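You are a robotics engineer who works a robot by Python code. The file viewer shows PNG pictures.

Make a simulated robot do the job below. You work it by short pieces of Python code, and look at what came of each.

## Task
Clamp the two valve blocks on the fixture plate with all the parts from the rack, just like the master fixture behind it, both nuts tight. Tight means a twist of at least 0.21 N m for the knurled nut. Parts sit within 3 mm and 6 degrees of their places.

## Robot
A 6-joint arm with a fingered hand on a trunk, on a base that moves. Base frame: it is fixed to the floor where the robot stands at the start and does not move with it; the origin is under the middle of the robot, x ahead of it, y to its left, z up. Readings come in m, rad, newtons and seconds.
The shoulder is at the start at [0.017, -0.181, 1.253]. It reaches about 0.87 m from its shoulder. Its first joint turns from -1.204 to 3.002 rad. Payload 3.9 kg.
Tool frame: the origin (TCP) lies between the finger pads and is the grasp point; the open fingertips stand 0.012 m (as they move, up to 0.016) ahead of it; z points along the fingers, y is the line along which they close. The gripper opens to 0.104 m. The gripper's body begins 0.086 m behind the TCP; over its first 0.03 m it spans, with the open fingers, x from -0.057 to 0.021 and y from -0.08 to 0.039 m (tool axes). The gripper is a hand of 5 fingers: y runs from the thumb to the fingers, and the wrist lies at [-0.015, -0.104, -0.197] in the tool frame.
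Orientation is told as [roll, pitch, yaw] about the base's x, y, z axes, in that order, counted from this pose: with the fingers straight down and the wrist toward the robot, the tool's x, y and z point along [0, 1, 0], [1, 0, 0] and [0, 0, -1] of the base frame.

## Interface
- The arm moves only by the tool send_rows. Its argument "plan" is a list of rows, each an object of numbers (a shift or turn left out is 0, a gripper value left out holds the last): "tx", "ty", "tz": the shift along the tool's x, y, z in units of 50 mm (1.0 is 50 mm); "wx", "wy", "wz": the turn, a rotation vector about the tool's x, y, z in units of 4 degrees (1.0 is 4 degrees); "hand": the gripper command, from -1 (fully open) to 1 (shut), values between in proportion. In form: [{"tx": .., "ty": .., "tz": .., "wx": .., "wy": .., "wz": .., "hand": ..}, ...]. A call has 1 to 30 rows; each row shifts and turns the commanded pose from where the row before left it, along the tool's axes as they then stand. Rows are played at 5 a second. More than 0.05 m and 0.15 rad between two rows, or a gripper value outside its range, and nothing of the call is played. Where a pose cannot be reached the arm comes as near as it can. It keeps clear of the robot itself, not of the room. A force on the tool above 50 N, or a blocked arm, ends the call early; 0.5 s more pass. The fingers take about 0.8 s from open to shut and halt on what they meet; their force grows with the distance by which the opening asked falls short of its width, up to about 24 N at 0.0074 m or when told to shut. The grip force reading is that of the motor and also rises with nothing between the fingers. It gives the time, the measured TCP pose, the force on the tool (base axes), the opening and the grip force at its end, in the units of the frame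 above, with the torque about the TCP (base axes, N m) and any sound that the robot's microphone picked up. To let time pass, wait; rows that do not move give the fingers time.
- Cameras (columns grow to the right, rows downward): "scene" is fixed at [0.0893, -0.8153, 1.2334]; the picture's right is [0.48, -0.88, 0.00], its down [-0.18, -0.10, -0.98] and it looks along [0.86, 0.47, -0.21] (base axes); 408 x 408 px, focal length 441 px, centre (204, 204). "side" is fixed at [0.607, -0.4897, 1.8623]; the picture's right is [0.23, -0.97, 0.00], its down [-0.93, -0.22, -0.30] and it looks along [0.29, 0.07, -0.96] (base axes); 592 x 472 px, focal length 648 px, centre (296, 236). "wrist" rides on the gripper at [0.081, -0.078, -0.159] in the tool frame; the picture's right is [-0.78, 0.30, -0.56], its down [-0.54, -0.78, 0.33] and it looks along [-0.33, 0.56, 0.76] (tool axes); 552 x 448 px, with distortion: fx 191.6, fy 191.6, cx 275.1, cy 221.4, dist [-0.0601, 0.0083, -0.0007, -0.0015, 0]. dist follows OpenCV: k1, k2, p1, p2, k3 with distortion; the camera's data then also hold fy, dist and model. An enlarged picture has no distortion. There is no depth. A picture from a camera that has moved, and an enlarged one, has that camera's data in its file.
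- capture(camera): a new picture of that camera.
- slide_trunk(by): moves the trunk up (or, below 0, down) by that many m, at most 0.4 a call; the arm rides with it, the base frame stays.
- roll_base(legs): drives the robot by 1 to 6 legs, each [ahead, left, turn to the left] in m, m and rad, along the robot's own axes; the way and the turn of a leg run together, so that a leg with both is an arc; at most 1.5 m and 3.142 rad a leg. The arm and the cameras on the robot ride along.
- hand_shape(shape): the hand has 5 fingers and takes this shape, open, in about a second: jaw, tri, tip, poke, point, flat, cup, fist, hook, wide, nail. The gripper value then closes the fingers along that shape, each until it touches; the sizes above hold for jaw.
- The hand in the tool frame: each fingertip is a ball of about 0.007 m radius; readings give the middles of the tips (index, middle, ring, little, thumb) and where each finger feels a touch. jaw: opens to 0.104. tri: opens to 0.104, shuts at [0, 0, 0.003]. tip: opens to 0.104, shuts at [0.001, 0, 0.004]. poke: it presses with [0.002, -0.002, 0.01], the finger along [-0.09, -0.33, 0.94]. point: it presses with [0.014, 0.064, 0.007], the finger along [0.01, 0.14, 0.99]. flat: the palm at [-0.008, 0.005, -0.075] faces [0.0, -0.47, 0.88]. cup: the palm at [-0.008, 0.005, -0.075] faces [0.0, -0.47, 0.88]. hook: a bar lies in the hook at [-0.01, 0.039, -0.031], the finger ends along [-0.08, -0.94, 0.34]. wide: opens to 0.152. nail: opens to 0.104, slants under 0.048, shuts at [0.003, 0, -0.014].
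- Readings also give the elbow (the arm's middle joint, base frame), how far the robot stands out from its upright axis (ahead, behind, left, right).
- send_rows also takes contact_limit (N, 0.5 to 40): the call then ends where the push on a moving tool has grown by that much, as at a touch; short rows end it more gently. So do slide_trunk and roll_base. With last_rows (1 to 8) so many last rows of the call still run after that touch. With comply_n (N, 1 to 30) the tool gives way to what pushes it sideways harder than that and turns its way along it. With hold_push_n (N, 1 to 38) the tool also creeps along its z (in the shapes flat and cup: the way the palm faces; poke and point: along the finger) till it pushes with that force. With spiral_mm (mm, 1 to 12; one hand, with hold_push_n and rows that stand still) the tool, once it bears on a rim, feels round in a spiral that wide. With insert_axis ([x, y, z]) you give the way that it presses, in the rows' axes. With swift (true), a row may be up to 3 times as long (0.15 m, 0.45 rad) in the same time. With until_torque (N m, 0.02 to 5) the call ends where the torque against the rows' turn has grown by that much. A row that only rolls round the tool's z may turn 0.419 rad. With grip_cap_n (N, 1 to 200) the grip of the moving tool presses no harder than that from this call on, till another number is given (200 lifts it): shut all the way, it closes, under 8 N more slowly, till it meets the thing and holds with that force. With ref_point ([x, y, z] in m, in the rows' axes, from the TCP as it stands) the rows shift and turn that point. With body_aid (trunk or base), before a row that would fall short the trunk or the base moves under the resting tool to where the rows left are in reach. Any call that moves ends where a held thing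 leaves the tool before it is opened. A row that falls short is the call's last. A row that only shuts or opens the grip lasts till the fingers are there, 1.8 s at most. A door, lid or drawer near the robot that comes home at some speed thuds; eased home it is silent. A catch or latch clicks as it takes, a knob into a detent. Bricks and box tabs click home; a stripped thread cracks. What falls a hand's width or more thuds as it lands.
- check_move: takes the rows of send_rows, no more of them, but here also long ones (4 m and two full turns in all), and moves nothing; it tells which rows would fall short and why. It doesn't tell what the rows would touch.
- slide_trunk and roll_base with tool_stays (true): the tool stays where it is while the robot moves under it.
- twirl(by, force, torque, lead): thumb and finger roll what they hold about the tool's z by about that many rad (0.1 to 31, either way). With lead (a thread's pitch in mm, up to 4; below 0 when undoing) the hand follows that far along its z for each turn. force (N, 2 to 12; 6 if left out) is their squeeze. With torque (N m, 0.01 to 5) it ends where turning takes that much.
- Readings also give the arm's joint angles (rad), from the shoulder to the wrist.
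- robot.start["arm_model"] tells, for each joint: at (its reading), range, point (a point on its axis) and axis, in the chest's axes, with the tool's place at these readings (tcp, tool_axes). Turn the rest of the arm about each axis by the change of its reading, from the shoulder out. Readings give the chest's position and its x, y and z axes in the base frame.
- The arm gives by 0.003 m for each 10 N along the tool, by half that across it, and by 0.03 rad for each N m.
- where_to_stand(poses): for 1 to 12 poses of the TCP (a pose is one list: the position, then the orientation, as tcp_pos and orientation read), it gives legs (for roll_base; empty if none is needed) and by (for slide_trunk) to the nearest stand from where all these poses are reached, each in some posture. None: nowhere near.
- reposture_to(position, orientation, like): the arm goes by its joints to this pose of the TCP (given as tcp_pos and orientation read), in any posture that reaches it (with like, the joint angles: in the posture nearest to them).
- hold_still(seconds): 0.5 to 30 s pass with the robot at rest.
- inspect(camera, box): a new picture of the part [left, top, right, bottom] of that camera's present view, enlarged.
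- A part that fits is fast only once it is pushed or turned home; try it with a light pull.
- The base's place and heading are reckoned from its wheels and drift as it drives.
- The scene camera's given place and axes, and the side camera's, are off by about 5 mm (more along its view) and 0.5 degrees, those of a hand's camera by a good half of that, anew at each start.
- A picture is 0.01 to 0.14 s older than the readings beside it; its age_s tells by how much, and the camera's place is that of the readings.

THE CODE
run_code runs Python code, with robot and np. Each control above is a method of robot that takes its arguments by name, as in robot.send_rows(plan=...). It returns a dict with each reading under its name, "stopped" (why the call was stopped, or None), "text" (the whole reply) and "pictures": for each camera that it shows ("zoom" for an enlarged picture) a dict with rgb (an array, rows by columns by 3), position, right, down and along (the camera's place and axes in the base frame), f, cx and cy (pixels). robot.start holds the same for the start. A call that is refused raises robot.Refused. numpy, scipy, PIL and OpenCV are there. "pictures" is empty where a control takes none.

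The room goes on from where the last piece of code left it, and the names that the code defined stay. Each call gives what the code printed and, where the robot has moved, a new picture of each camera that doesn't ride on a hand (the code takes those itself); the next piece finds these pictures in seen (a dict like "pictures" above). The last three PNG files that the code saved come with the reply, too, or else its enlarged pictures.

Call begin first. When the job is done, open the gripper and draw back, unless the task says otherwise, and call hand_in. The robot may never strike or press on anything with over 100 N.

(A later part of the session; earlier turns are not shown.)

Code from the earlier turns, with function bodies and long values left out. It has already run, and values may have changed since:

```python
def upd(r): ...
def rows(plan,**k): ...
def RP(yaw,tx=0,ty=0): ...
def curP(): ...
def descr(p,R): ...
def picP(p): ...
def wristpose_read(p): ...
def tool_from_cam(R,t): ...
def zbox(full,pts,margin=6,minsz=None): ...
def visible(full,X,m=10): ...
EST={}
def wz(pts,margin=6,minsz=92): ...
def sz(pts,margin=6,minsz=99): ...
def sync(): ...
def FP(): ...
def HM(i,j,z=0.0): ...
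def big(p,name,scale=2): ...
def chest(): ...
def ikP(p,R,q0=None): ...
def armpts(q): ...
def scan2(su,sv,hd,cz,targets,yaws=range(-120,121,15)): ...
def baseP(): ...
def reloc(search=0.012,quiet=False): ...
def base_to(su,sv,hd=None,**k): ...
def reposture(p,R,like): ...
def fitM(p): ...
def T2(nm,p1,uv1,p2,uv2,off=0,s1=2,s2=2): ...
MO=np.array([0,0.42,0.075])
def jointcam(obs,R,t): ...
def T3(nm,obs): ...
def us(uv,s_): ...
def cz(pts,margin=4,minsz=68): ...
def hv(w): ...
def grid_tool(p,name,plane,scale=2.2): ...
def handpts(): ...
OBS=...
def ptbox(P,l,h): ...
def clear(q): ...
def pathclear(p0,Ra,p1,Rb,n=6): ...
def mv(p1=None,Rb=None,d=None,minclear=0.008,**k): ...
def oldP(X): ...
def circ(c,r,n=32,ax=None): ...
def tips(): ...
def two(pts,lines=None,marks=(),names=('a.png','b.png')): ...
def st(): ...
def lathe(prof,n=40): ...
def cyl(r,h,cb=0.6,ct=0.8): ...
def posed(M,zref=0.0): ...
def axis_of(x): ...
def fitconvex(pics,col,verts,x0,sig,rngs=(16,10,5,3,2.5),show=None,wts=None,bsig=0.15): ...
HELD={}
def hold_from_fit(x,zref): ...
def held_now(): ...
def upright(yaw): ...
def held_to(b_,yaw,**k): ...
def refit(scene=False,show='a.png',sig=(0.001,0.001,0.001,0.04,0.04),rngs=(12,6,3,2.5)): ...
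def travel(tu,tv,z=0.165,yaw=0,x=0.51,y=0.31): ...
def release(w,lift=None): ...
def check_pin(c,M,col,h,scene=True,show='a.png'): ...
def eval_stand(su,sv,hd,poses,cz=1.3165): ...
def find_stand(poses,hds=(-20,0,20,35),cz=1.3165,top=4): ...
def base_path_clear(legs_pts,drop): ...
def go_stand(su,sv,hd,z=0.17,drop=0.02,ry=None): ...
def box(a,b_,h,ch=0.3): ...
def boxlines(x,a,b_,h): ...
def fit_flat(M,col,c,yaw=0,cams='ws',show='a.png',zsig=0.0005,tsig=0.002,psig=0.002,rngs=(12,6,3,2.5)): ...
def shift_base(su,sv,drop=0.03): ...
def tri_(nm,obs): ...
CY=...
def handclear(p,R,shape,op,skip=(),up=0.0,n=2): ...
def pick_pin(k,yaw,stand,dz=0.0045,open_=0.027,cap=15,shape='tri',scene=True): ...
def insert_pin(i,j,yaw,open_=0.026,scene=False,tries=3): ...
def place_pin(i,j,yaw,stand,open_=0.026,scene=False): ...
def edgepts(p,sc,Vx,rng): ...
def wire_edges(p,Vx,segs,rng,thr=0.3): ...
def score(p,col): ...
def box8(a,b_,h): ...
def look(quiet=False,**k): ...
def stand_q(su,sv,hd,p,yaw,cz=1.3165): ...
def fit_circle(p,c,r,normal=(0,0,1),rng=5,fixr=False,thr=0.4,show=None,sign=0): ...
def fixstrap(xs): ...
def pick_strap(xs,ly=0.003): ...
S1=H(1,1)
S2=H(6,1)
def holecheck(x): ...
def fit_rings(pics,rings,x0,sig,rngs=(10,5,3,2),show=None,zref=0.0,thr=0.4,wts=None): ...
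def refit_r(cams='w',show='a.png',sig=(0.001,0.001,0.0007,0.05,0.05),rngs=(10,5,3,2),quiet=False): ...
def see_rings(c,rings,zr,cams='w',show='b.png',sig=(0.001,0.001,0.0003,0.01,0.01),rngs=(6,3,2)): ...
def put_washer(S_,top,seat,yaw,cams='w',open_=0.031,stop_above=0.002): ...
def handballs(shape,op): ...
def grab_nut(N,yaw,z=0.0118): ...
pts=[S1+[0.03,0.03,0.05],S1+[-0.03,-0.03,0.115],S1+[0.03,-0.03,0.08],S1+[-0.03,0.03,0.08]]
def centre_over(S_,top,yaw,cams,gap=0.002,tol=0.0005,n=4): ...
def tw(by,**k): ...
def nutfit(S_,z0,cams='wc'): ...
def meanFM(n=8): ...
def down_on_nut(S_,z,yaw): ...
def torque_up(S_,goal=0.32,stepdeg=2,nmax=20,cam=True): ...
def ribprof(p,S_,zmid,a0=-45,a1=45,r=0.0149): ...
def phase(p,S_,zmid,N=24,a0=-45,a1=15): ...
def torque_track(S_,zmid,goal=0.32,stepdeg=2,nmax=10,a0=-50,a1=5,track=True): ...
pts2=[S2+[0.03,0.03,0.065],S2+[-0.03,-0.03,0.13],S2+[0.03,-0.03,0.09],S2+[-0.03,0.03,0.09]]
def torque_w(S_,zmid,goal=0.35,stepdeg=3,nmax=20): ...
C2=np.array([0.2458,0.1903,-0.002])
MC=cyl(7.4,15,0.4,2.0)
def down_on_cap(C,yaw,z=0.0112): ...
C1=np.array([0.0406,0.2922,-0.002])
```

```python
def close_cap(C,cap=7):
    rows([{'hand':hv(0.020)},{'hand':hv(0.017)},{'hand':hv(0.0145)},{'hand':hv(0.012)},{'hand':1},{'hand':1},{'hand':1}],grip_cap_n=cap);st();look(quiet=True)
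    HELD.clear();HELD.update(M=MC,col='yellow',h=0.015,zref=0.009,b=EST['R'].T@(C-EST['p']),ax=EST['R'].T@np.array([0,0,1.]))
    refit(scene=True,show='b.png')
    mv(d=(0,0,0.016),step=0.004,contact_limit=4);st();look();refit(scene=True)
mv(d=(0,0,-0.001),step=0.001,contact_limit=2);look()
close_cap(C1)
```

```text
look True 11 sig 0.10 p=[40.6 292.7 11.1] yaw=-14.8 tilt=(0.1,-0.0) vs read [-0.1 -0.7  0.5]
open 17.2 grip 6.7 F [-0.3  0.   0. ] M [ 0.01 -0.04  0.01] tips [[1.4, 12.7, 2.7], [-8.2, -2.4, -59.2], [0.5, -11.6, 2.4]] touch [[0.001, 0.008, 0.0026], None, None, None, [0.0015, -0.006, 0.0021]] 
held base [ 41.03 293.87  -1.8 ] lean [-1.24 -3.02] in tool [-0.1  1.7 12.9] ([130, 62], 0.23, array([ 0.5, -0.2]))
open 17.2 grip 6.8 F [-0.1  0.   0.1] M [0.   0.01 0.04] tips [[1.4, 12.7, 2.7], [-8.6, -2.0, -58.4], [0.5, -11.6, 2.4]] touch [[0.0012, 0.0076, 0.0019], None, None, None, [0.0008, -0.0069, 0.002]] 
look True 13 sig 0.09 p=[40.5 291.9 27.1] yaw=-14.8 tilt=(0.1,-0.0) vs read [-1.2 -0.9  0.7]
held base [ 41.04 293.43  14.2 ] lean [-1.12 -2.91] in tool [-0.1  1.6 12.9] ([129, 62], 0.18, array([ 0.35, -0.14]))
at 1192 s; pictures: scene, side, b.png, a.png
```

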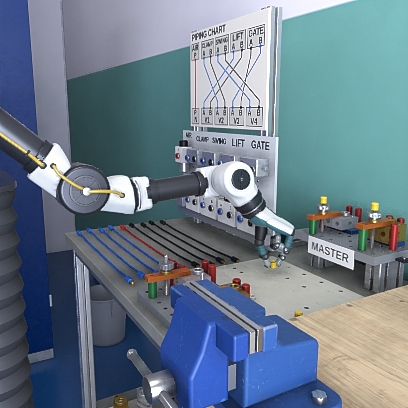

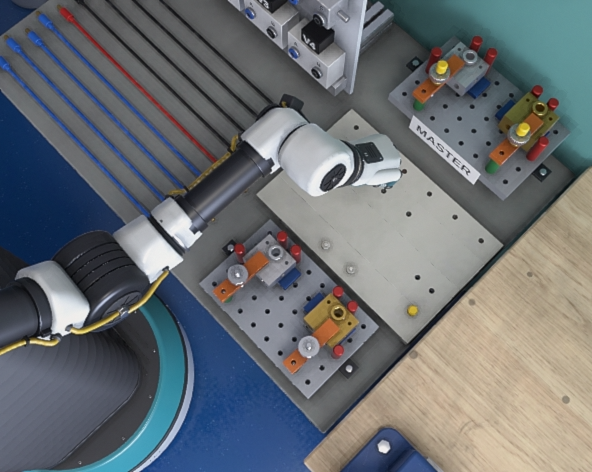

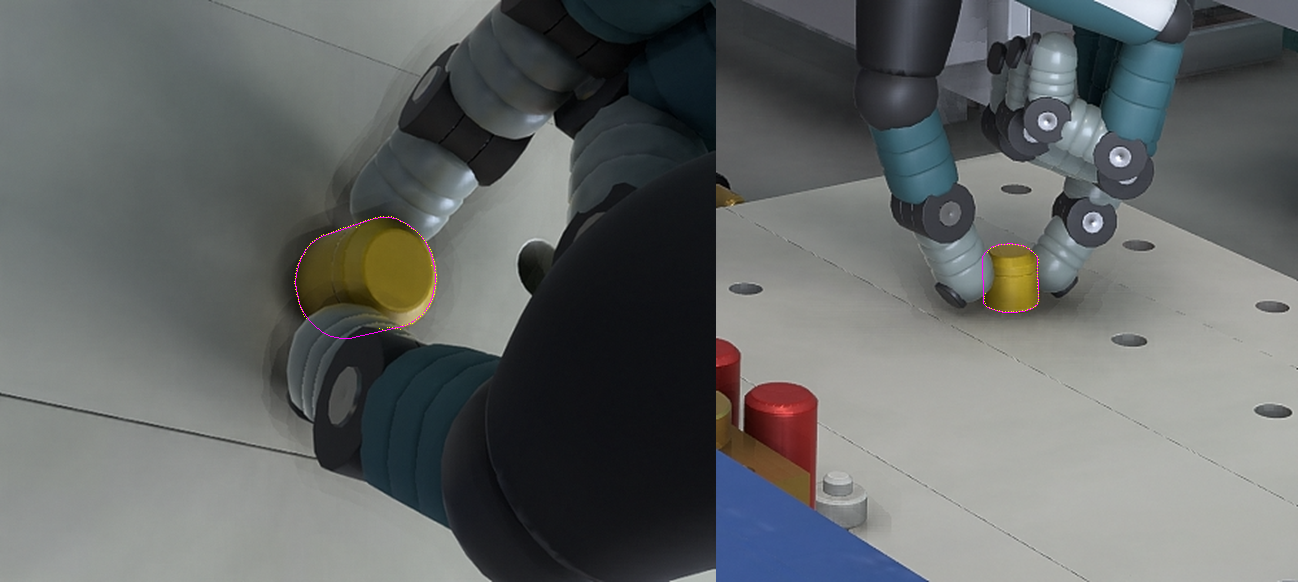

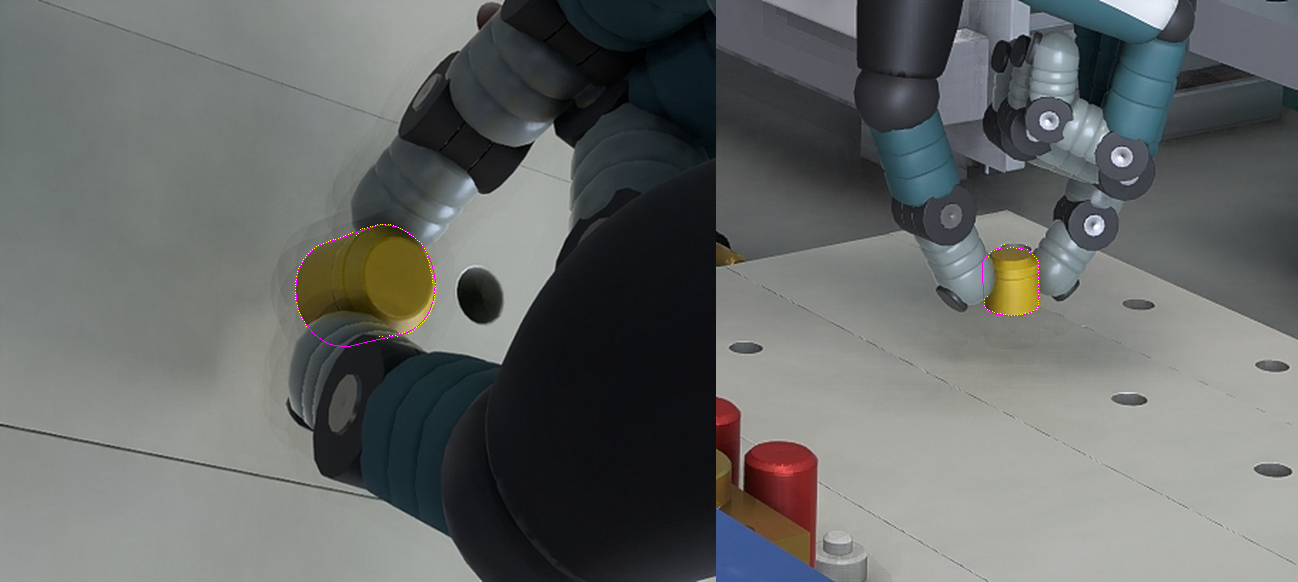

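```python
def centre_cap(S_,top,yaw,gap=0.002,tol=0.0005,n=4):
    b_,ax=held_now()
    for k in range(n):
        if k and np.hypot(*(b_-S_)[:2])<tol and np.degrees(np.hypot(*ax[:2]))<1.3: break
        e=(S_-b_)*0.3
        if np.degrees(np.hypot(*ax[:2]))>1.2: held_to(S_+[-e[0],-e[1],top+gap],yaw)
        else: mv(d=np.r_[0.7*(S_-b_)[:2],top+gap-b_[2]],step=0.003,contact_limit=2)
        look(quiet=True);refit(scene=True);b_,ax=held_now()
    return b_,ax
mv(d=(0,0,0.105),step=0.02)
held_to(S1+[0,0,0.082+0.035],-38,step=0.02);look();refit(scene=True);st()
held_to(S1+[0,0,0.082+0.007],-38,step=0.01);look();refit(scene=True)
b_,ax=centre_cap(S1,0.082,-38)
big(cz(pts,5),'c.png',2)
```

```text
look True 13 sig 0.07 p=[29.2 29.8 129.6] yaw=-38.2 tilt=(3.2,0.1) vs read [ 0.2 -0.3  0.9]
held base [ 29.61  30.37 115.81] lean [1.75 3.16] in tool [ 0.1  1.5 13.7] ([121, 72], 0.33, array([-0.29, -0.04]))
open 12.5 grip 7.1 F [-0.5 -0.3 -0.3] M [ 0.03  0.01 -0.01] tips [[-0.4, 12.7, 4.0], [-8.6, -2.0, -58.4], [0.2, -12.0, 1.2]] touch [[-0.0001, 0.0087, 0.0032], None, None, None, [0.0011, -0.0058, 0.0027]] 
Traceback (most recent call last):
  File "code141", line 12, in <module>
    held_to(S1+[0,0,0.082+0.007],-38,step=0.01);look();refit(scene=True)
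    ~~~~~~~^^^^^^^^^^^^^^^^^^^^^^^^^^^^^^^^^^^^
  File "code36", line 10, in held_to
    R=upright(yaw);return mv(np.array(b_)-R@HELD['b'],R,**k)
                          ~~^^^^^^^^^^^^^^^^^^^^^^^^^^^^^^^^
  File "code29", line 25, in mv
    return _mv0(pt,Rb,**k)
  File "code17", line 58, in mv
    if not chk_ok(c): raise RuntimeError('check: '+c['text'].split('\nfingertips')[0])
                      ^^^^^^^^^^^^^^^^^^^^^^^^^^^^^^^^^^^^^^^^^^^^^^^^^^^^^^^^^^^^^^^^
RuntimeError: check: would fall short: row 4 (row 4: the arm would meet the robot's body; short by 0.004 m and 0.017 rad; the last pose is in reach with the trunk moved by -0.05 m; with body_aid the robot looks for a place from which the rows are in reach)
at 1198 s; pictures: scene, side, a.png
```

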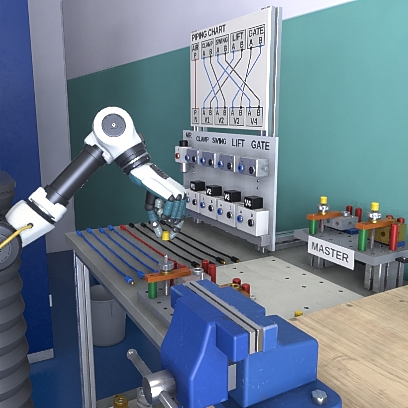

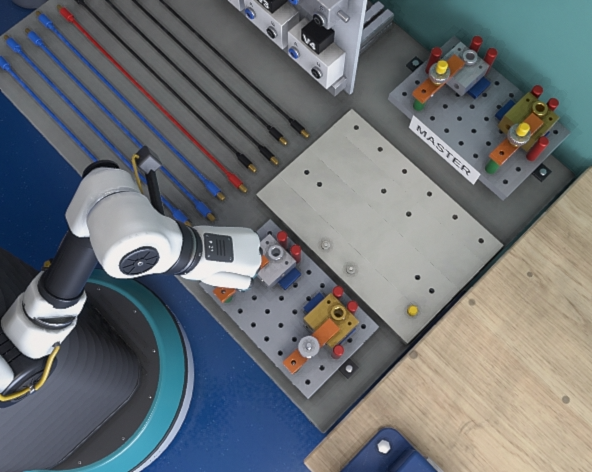

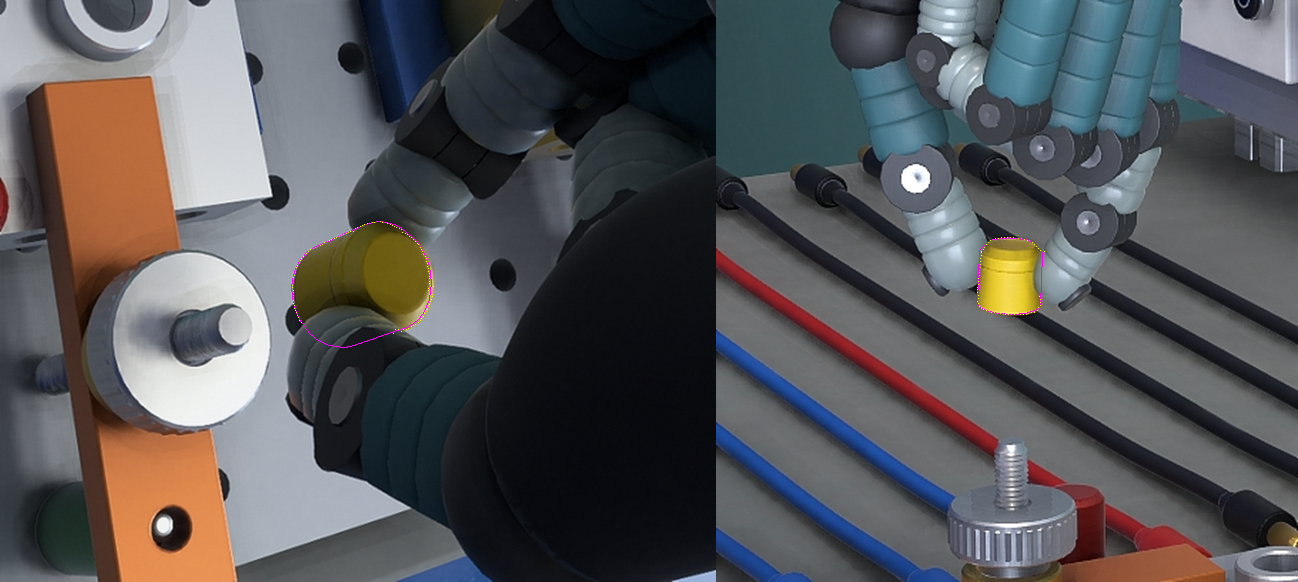

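```python
print(descr(EST['p'],EST['R']),np.degrees(HELD['ax'][:2]))
```

```text
p=[29.2 29.8 129.6] yaw=-38.2 tilt=(3.2,0.1) [0.6554 0.3592]
at 1198 s; pictures: none, as the robot has not moved
```

```python
mv(d=(0,0,0.025),step=0.015)
shift_base(-0.29,-0.43,drop=0.02)
held_to(S1+[0,0,0.082+0.03],-38,step=0.02);look();refit(scene=True);st()
held_to(S1+[0,0,0.082+0.007],-38,step=0.01);look();refit(scene=True)
b_,ax=centre_cap(S1,0.082,-38)
big(cz(pts,5),'c.png',2)
```

```text
base [-0.285 -0.431  0.127] p=[-8.8 -32.5 153.7] yaw=-38.1 tilt=(2.9,0.2)
look True 15 sig 0.07 p=[29.1 28.8 124.6] yaw=-38.1 tilt=(-0.4,0.6) vs read [0.1 1.7 0.6]
held base [ 29.39  30.61 110.98] lean [ 0.28 -1.69] in tool [ 0.7  1.5 13.6] ([123, 74], 0.16, array([ 0.36, -0.16]))
open 13.3 grip 7.4 F [-0.1 -0.7 -0.4] M [-0.01  0.02  0.02] tips [[1.5, 12.8, 4.0], [-8.6, -2.0, -58.4], [1.2, -11.6, 2.3]] touch [[0.0009, 0.0082, 0.0026], None, None, None, [0.0021, -0.0062, 0.0017]] 
look True 11 sig 0.09 p=[30.1 28.4 104.1] yaw=-38.1 tilt=(0.5,-0.5) vs read [0.2 1.3 0.3]
held base [30.43 29.85 90.6 ] lean [ 0.04 -0.37] in tool [ 0.8  1.4 13.5] ([121, 74], 0.23, array([ 0.34, -0.33]))
held base [29.85 30.52 84.08] lean [ 0.02 -0.29] in tool [ 0.7  1.5 13.6] ([121, 77], 0.26, array([ 0.39, -0.15]))
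held base [29.82 30.56 84.  ] lean [ 0.25 -0.24] in tool [ 0.7  1.5 13.6] ([121, 75], 0.25, array([ 0.39, -0.18]))
held base [29.91 29.33 84.4 ] lean [ 0.21 -0.28] in tool [ 0.7  1.5 13.6] ([120, 74], 0.23, array([ 0.38, -0.05]))
held base [29.98 29.33 84.37] lean [ 0.12 -0.35] in tool [ 0.7  1.5 13.5] ([120, 73], 0.23, array([ 0.36, -0.12]))
at 1206 s; pictures: scene, side, a.png, c.png
```

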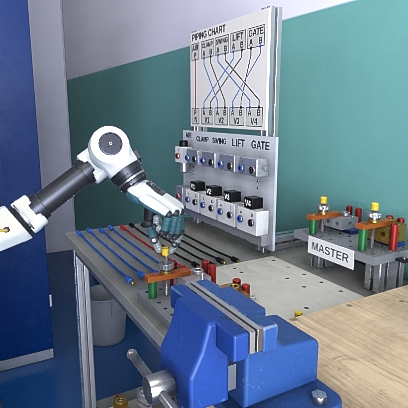

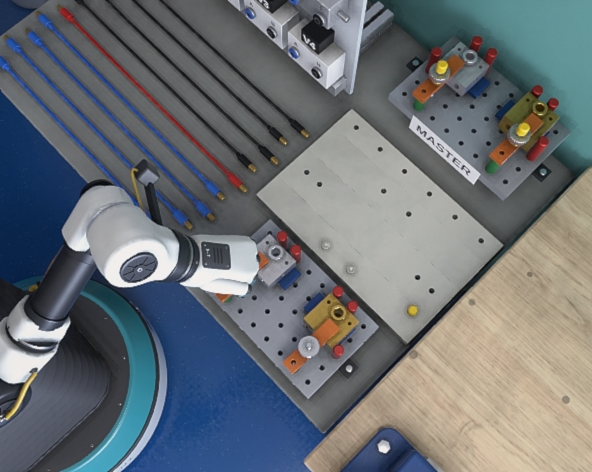

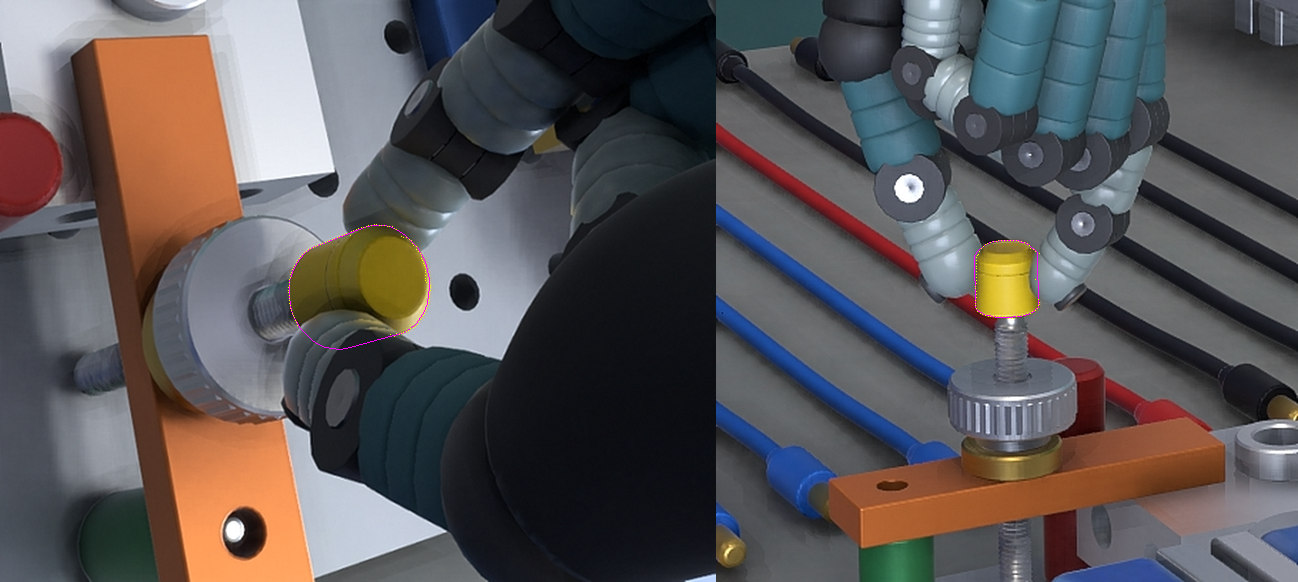

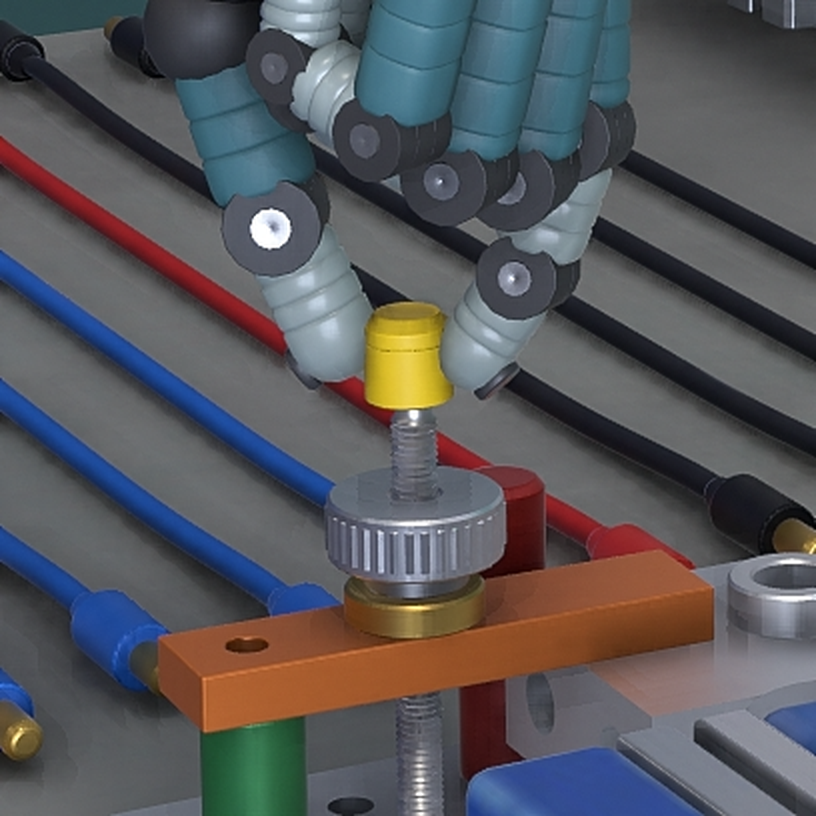

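```python
r=mv(d=(0.0001,0.0006,-0.0012),step=0.0015,contact_limit=1.5);look(quiet=True);refit(scene=True)
r=mv(d=(0,0,-0.014),step=0.001,contact_limit=2);st();look();refit(scene=True)
big(cz(pts,5),'c.png',2)
```

```text
held base [29.89 30.75 82.84] lean [ 0.3  -0.24] in tool [ 0.8  1.4 13.5] ([122, 77], 0.24, array([ 0.33, -0.11]))
STOPPED: stopped in row 13: the force on the tool changed by as much as was asked; the commanded pose now lies on the row's line, as far along as the tool got p=[29.1 27.3 84.9] yaw=-38.1 tilt=(0.6,-0.5) F [0.  0.4 0.4]
open 13.5 grip 7.3 F [0.  0.4 0.4] M [ 0.02 -0.03 -0.01] tips [[1.5, 12.8, 4.0], [-8.6, -2.0, -58.4], [1.2, -11.6, 2.3]] touch [[0.0007, 0.008, 0.0024], None, None, None, [0.002, -0.0067, 0.002]] 
look True 11 sig 0.07 p=[29.4 28.7 85.6] yaw=-38.1 tilt=(0.5,-0.5) vs read [1.1 1.2 0.5]
held base [29.72 30.03 72.64] lean [1.26 1.21] in tool [ 0.7  1.4 12.9] ([123, 74], 0.3, array([ 0.45, -0.32]))
at 1210 s; pictures: scene, side, a.png, c.png
```

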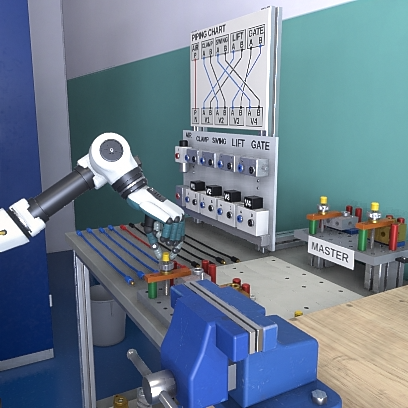

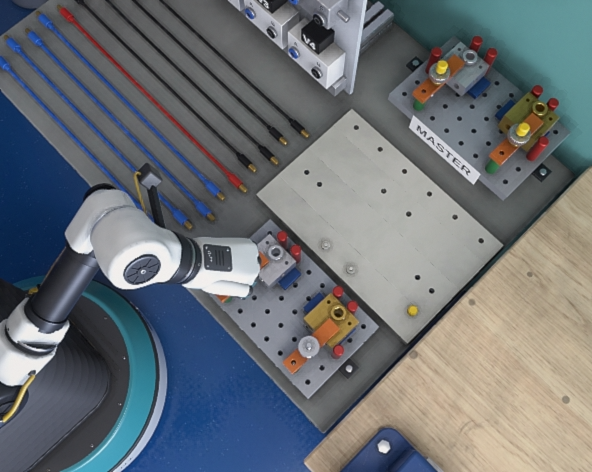

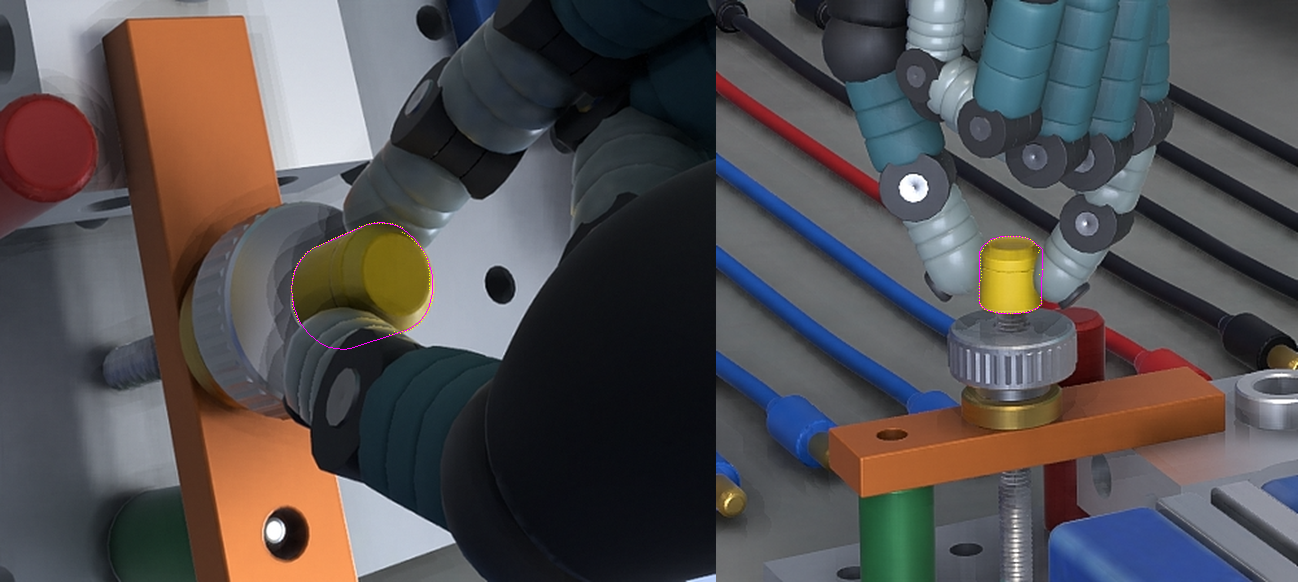

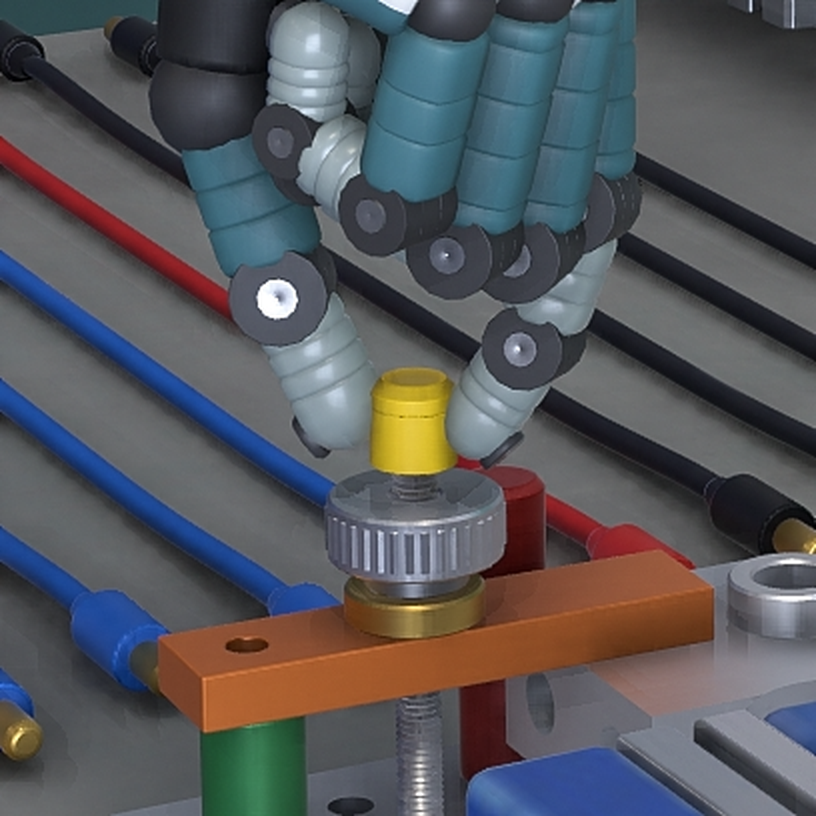

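```python
r=mv(d=(0,0,-0.003),step=0.0007,contact_limit=4);st();look();refit(scene=True)
release(0.026)
mv(d=(0,0,0.05),step=0.008,contact_limit=3);look()
x=check_pin(S1+[0,0,0.0722],MC,'yellow',0.015,scene=True)
def master_cap(S_,z):
    c=MO+S_+[0,0,z];q=[c+[0.03,0.03,-0.03],c+[-0.03,-0.03,0.03]];pics=[cz(q,6),sz(q,6)]
    x,info=fitconvex(pics,'yellow',posed(MC,0),np.r_[c,0,0],[0.001,0.001,0.002,0.005,0.005],rngs=(10,5,2.5),show='b.png');print('master cap',((x[:3]-MO)*1000).round(2),info)
master_cap(S1,0.072);master_cap(S2,0.085)
```

```text
open 13.6 grip 7.2 F [ 0.6 -0.3  3.9] M [0.04 0.03 0.01] tips [[1.5, 12.8, 4.0], [-8.6, -2.0, -58.4], [1.1, -11.7, 1.7]] touch [[0.0018, 0.0081, 0.0031], None, None, None, [0.0007, -0.0054, 0.0012]] 
look True 10 sig 0.08 p=[29.8 28.7 84.3] yaw=-38.1 tilt=(0.4,-0.4) vs read [-0.   1.4  0.9]
held base [29.88 30.15 72.49] lean [1.07 0.7 ] in tool [ 0.9  1.3 11.8] ([125, 77], 0.25, array([ 0.43, -0.32]))
open 29.3 grip 0.0 F [ 0.3 -0.1  1.1] M [ 0.01 -0.02  0.01] tips [[0.3, 20.5, 3.5], [-9.7, -3.9, -48.8], [-0.2, -21.2, 1.9]] touch None 
look True 19 sig 0.07 p=[30.4 28.9 132.0] yaw=-38.1 tilt=(0.5,-0.5) vs read [-1.2  0.7  0.1]
pin at [29.85 30.06 72.6 ] lean [ 0.43 -0.19] ([135, 87], 0.14, array([0.27, 0.05]))
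master cap [30.25 30.07 72.75] ([72, 92], 0.13, array([0.04, 0.54]))
master cap [180.27  29.92  84.97] ([83, 80], 0.06, array([0.  , 0.56]))
at 1215 s; pictures: scene, side, a.png, b.png
```

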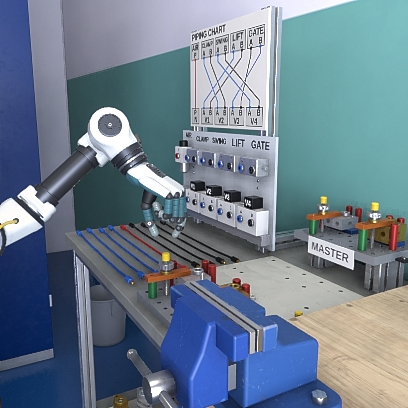

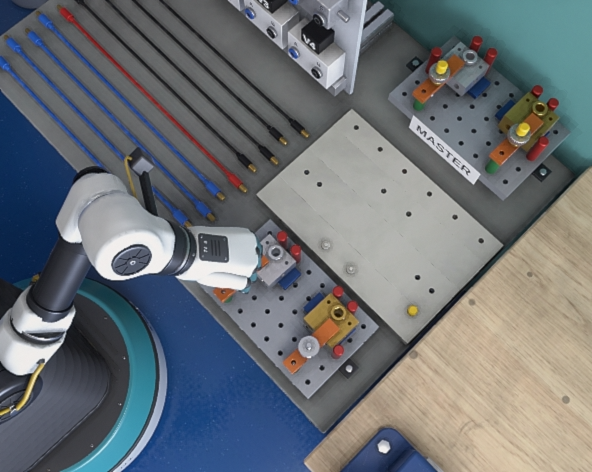

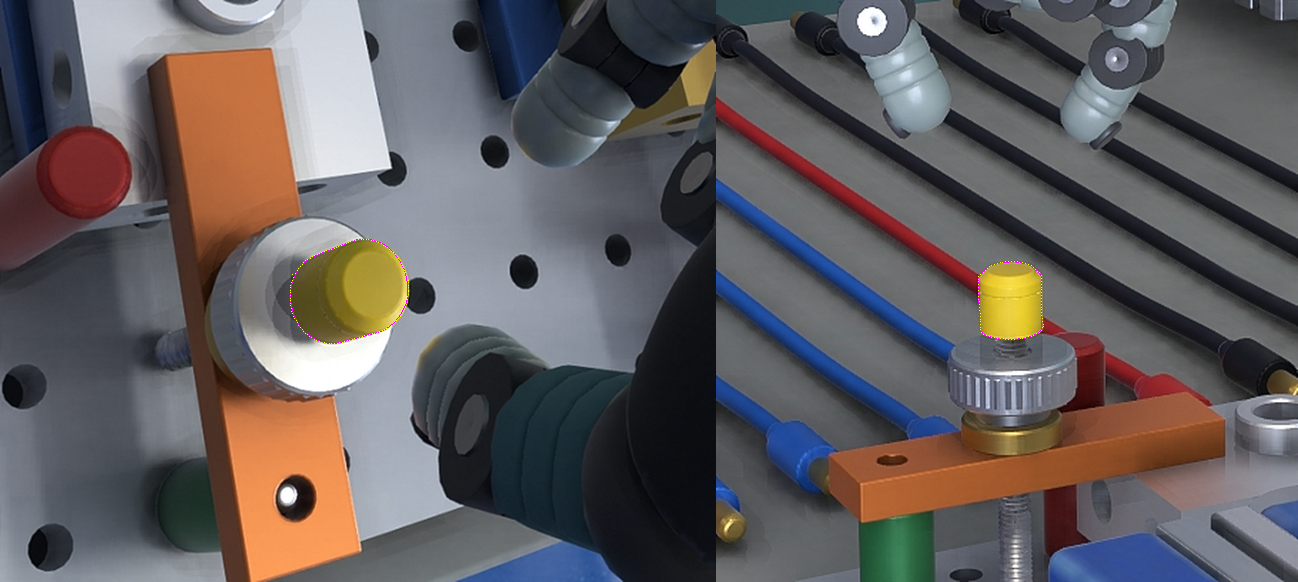

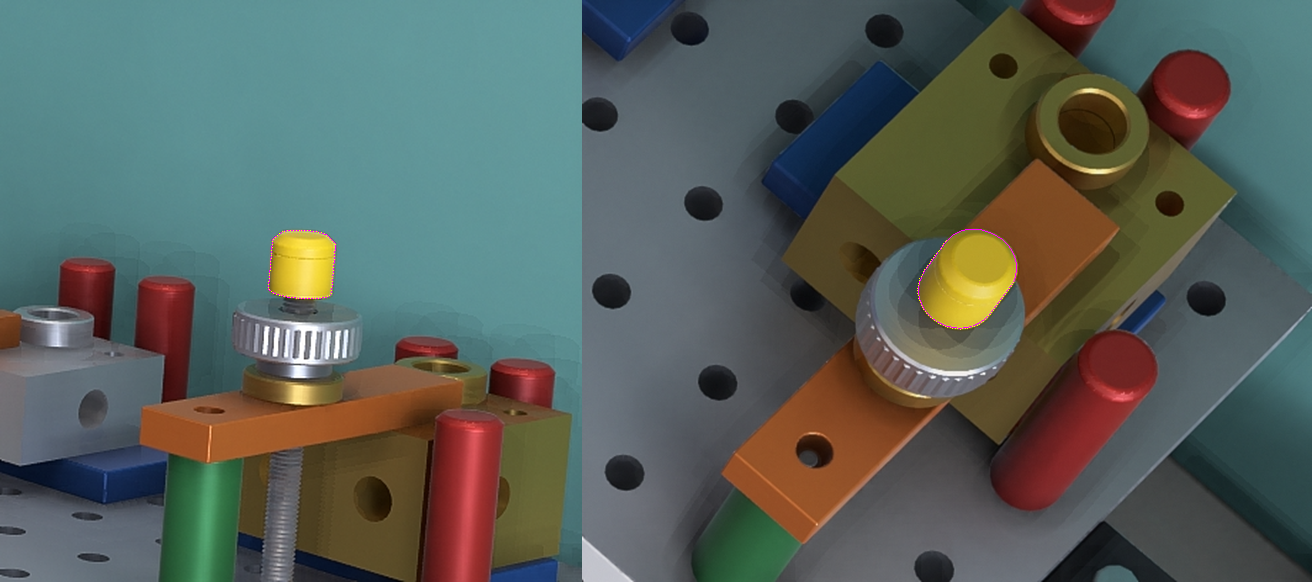

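```python
OBS['stud1']=([0.015,0.015,-0.1],[0.045,0.045,0.09]);CY['stud1']=(0.03,0.03,0.0075,0.088);del CY['cap1']
go_stand(-0.17,-0.37,0)
rows([{'hand':hv(0.026)}]*2)
mv(C2+[-0.02,0,0.15],RP(0));mv(C2+[0,0,0.10],RP(5));look()
x=check_pin(C2,MC,'yellow',0.015,scene=False)
C2=np.r_[x[:2],-0.002];print(handclear(C2+[0,0,0.011],RP(5),'tip',26,skip=('cap2',),up=0.05,n=2))
```

```text
base [-0.175 -0.371 -0.095] p=[106.8 139.3 170.4] yaw=-37.7 tilt=(0.3,0.1)
look True 18 sig 0.05 p=[246.5 190.3 97.4] yaw=4.9 tilt=(-0.0,0.1) vs read [-1.1  0.  -1.1]
pin at [245.79 190.76  -1.94] lean [-0.33 -0.34] ([117], 0.13, array([0.18]))
[(9.0, 'bench', 25), (52.3, 'brassR', 4)]
at 1222 s; pictures: scene, side, a.png
```

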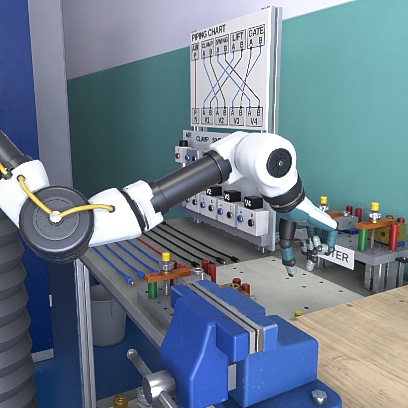

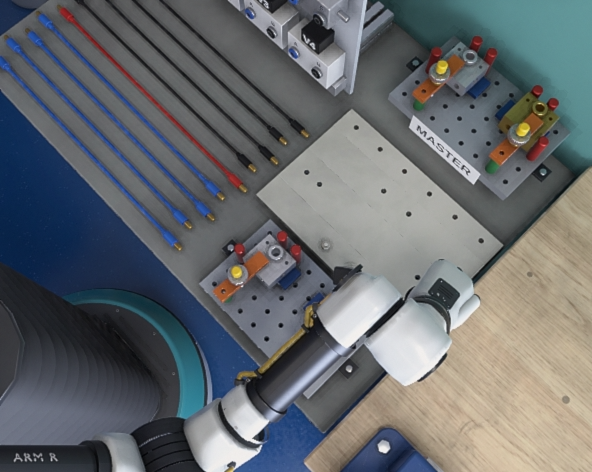

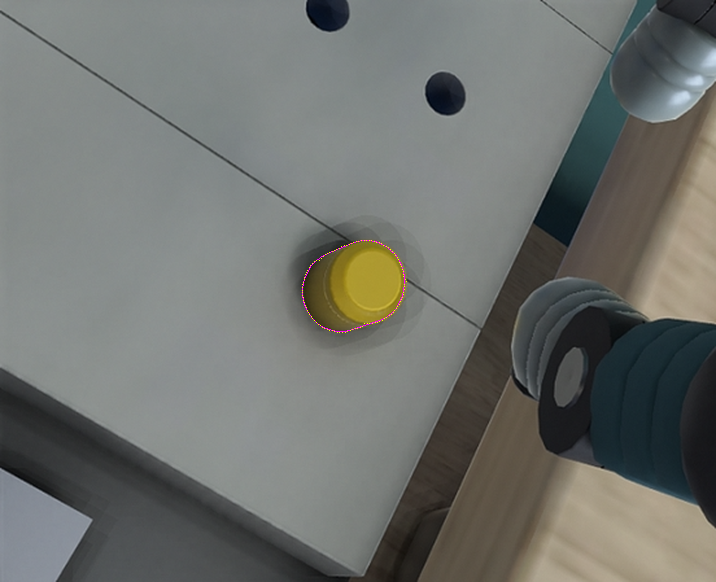

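```python
x=down_on_cap(C2,5)
```

```text
look True 8 sig 0.05 p=[246.5 191.5 29.7] yaw=5.3 tilt=(0.3,-0.3) vs read [-1.9 -0.5 -0.7]
pin at [245.93 191.05  -2.37] lean [-1.18 -1.09] ([150], 0.26, array([0.35]))
look True 5 sig 0.09 p=[246.2 190.9 14.2] yaw=4.8 tilt=(-0.4,-0.1) vs read [-0.7  0.   0.4]
look True 5 sig 0.09 p=[245.8 190.8 11.3] yaw=4.8 tilt=(-0.3,-0.1) vs read [-0.6 -0.1  0.6]
open 29.3 grip 0.2 F [ 0.9 -1.1 -0.3] M [0.03 0.01 0.01] tips [[0.3, 20.5, 3.5], [-8.9, -4.2, -46.6], [-0.2, -21.2, 1.9]] touch None 
pin at [245.81 190.89  -1.72] lean [-0.6  -0.03] ([161, 50], 0.18, array([ 0.69, -1.11]))
cap in tool [-0. -0. 13.]
at 1227 s; pictures: scene, side, a.png
```

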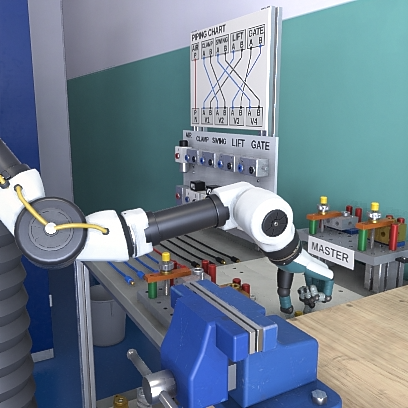

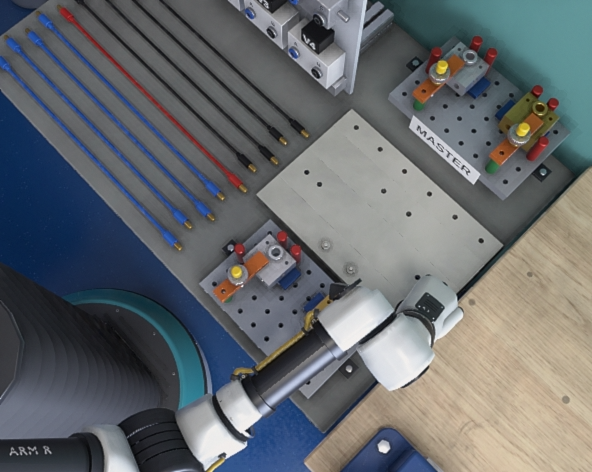

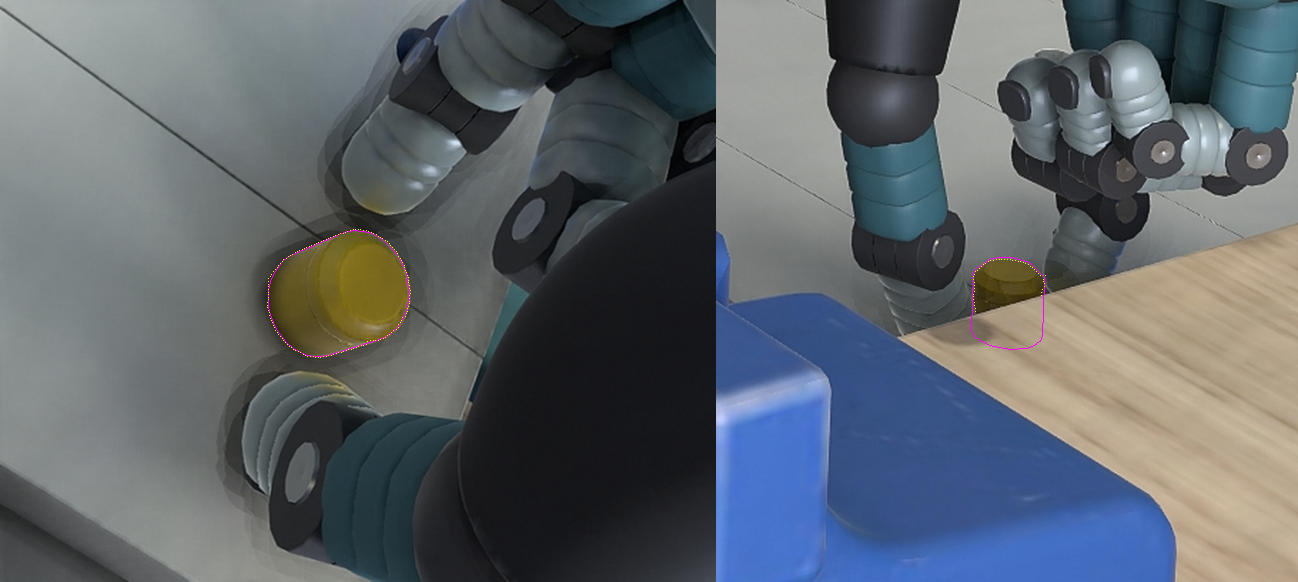

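```python
mv(d=(0.0005,0,0),step=0.001,contact_limit=2);look()
close_cap(C2)
```

```text
look True 5 sig 0.09 p=[246.4 190.9 11.3] yaw=4.8 tilt=(-0.4,-0.1) vs read [-0.5 -0.2  0.6]
open 12.3 grip 7.2 F [-0.1 -0.   0.1] M [-0.   -0.01 -0.01] tips [[1.4, 11.1, 4.6], [-7.6, -2.5, -57.5], [0.4, -14.0, 1.9]] touch [[0.0007, 0.0058, 0.0029], None, None, None, [0.0002, -0.0077, 0.0016]] 
held base [245.94 189.91  -1.56] lean [-1.61 -0.53] in tool [ 0.5 -1.  12.9] ([120, 28], 0.23, array([ 0.79, -0.72]))
open 10.9 grip 6.9 F [ 0.   0.9 -0.1] M [0.   0.01 0.  ] tips [[1.4, 11.1, 4.6], [-7.7, -1.7, -59.0], [0.1, -12.7, 2.9]] touch [[0.0004, 0.006, 0.0028], None, None, None, [-0.0002, -0.0078, 0.0017]] 
look True 6 sig 0.07 p=[246.7 190.8 26.9] yaw=4.8 tilt=(-0.4,-0.1) vs read [-2.1 -0.6 -0.1]
held base [246.24 190.05  13.84] lean [-0.5  -0.36] in tool [ 0.5 -0.8 13.1] ([120, 63], 0.25, array([ 0.48, -0.35]))
at 1231 s; pictures: scene, side, b.png, a.png
```

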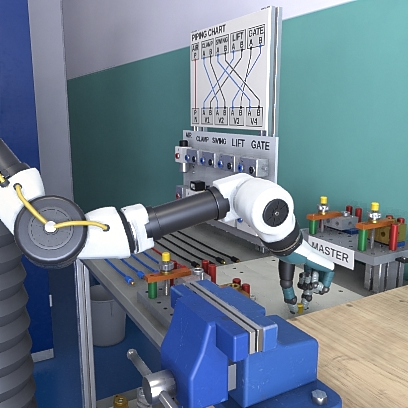

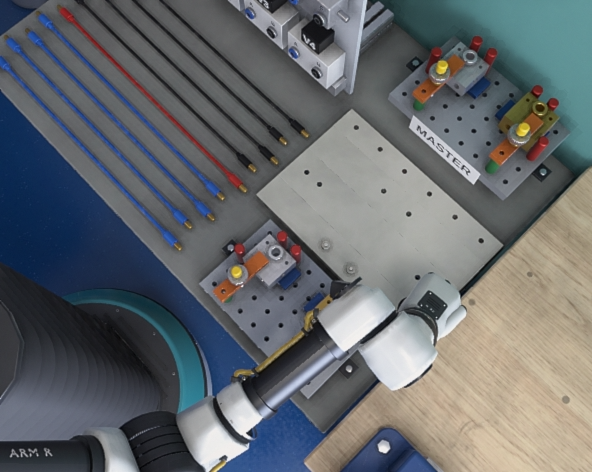

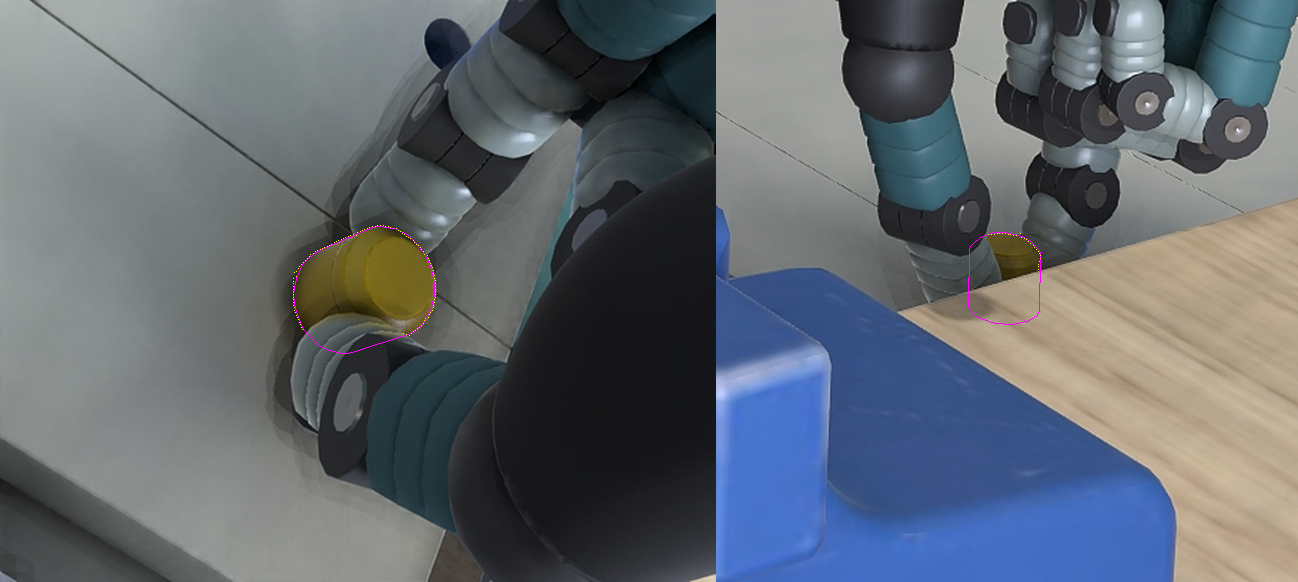

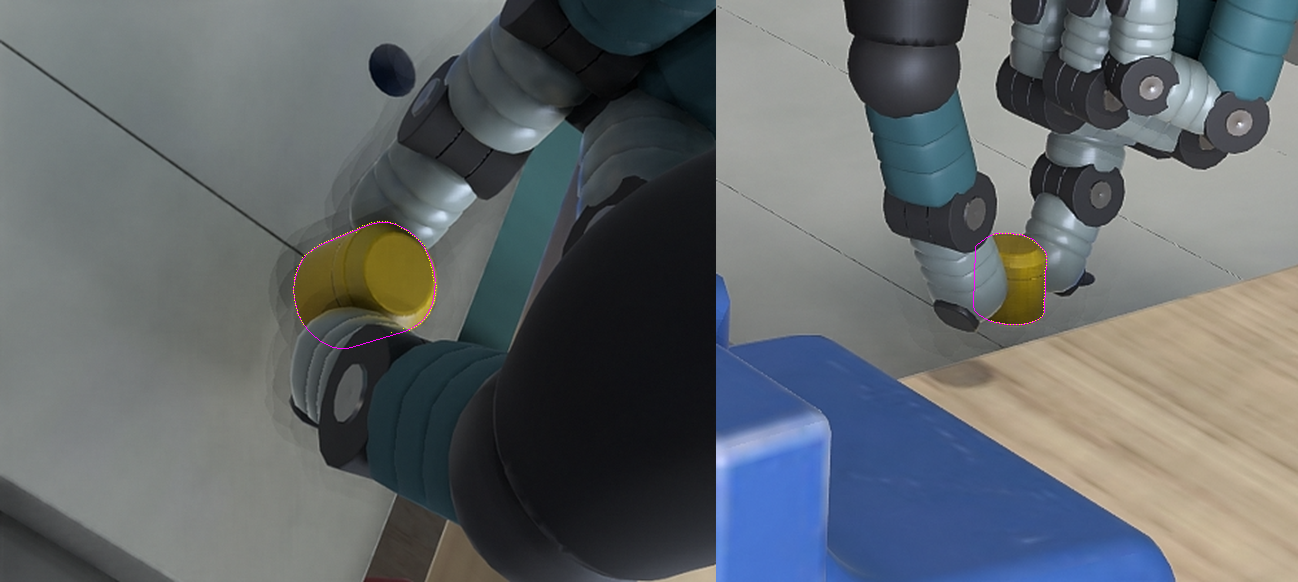

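```python
mv(d=(0,0,0.04),step=0.01,contact_limit=4)
go_stand(-0.29,-0.43,0,ry=-35);st()
held_to(S2+[0,0,0.095+0.03],-38,step=0.02);look();refit(scene=True);st()
held_to(S2+[0,0,0.095+0.007],-38,step=0.01);look();refit(scene=True)
b_,ax=centre_cap(S2,0.095,-38,tol=0.0006)
big(cz(pts2,5),'c.png',2)
```

```text
base [-0.283 -0.429 -0.104] p=[-9.2 80.8 171.8] yaw=-35.1 tilt=(0.3,-0.2)
open 10.9 grip 7.2 F [-0.7  0.7 -0.8] M [ 0.01 -0.02  0.03] tips [[1.4, 11.1, 4.6], [-7.7, -1.7, -59.0], [0.1, -12.7, 2.9]] touch [[0.0011, 0.0063, 0.0033], None, None, None, [0.0003, -0.009, 0.0022]] 
look True 19 sig 0.07 p=[183.0 30.9 137.6] yaw=-38.0 tilt=(-0.0,0.5) vs read [-0.4  1.5 -1.2]
held base [182.02  30.79 124.78] lean [0.53 0.2 ] in tool [ 0.6 -0.6 12.9] ([119, 83], 0.17, array([0.52, 0.21]))
open 10.9 grip 7.3 F [-0.9  0.7 -0.3] M [-0.01  0.   -0.01] tips [[1.4, 11.1, 4.6], [-7.7, -1.7, -59.0], [0.1, -12.7, 2.9]] touch [[0.0009, 0.0069, 0.0027], None, None, None, [0.0, -0.0077, 0.0023]] 
look True 13 sig 0.14 p=[179.7 30.1 114.5] yaw=-37.9 tilt=(-0.6,0.0) vs read [-0.9  0.3  0.4]
held base [179.08  30.   101.28] lean [0.58 0.83] in tool [ 0.4 -0.6 13.3] ([122, 86], 0.24, array([0.61, 0.26]))
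held base [180.45  29.84  97.33] lean [0.96 0.97] in tool [ 0.4 -0.6 13.4] ([121, 87], 0.24, array([0.63, 0.18]))
held base [179.54  29.7   96.79] lean [ 0.16 -0.19] in tool [ 0.6 -0.7 13. ] ([122, 86], 0.23, array([0.54, 0.11]))
at 1244 s; pictures: scene, side, a.png, c.png
```

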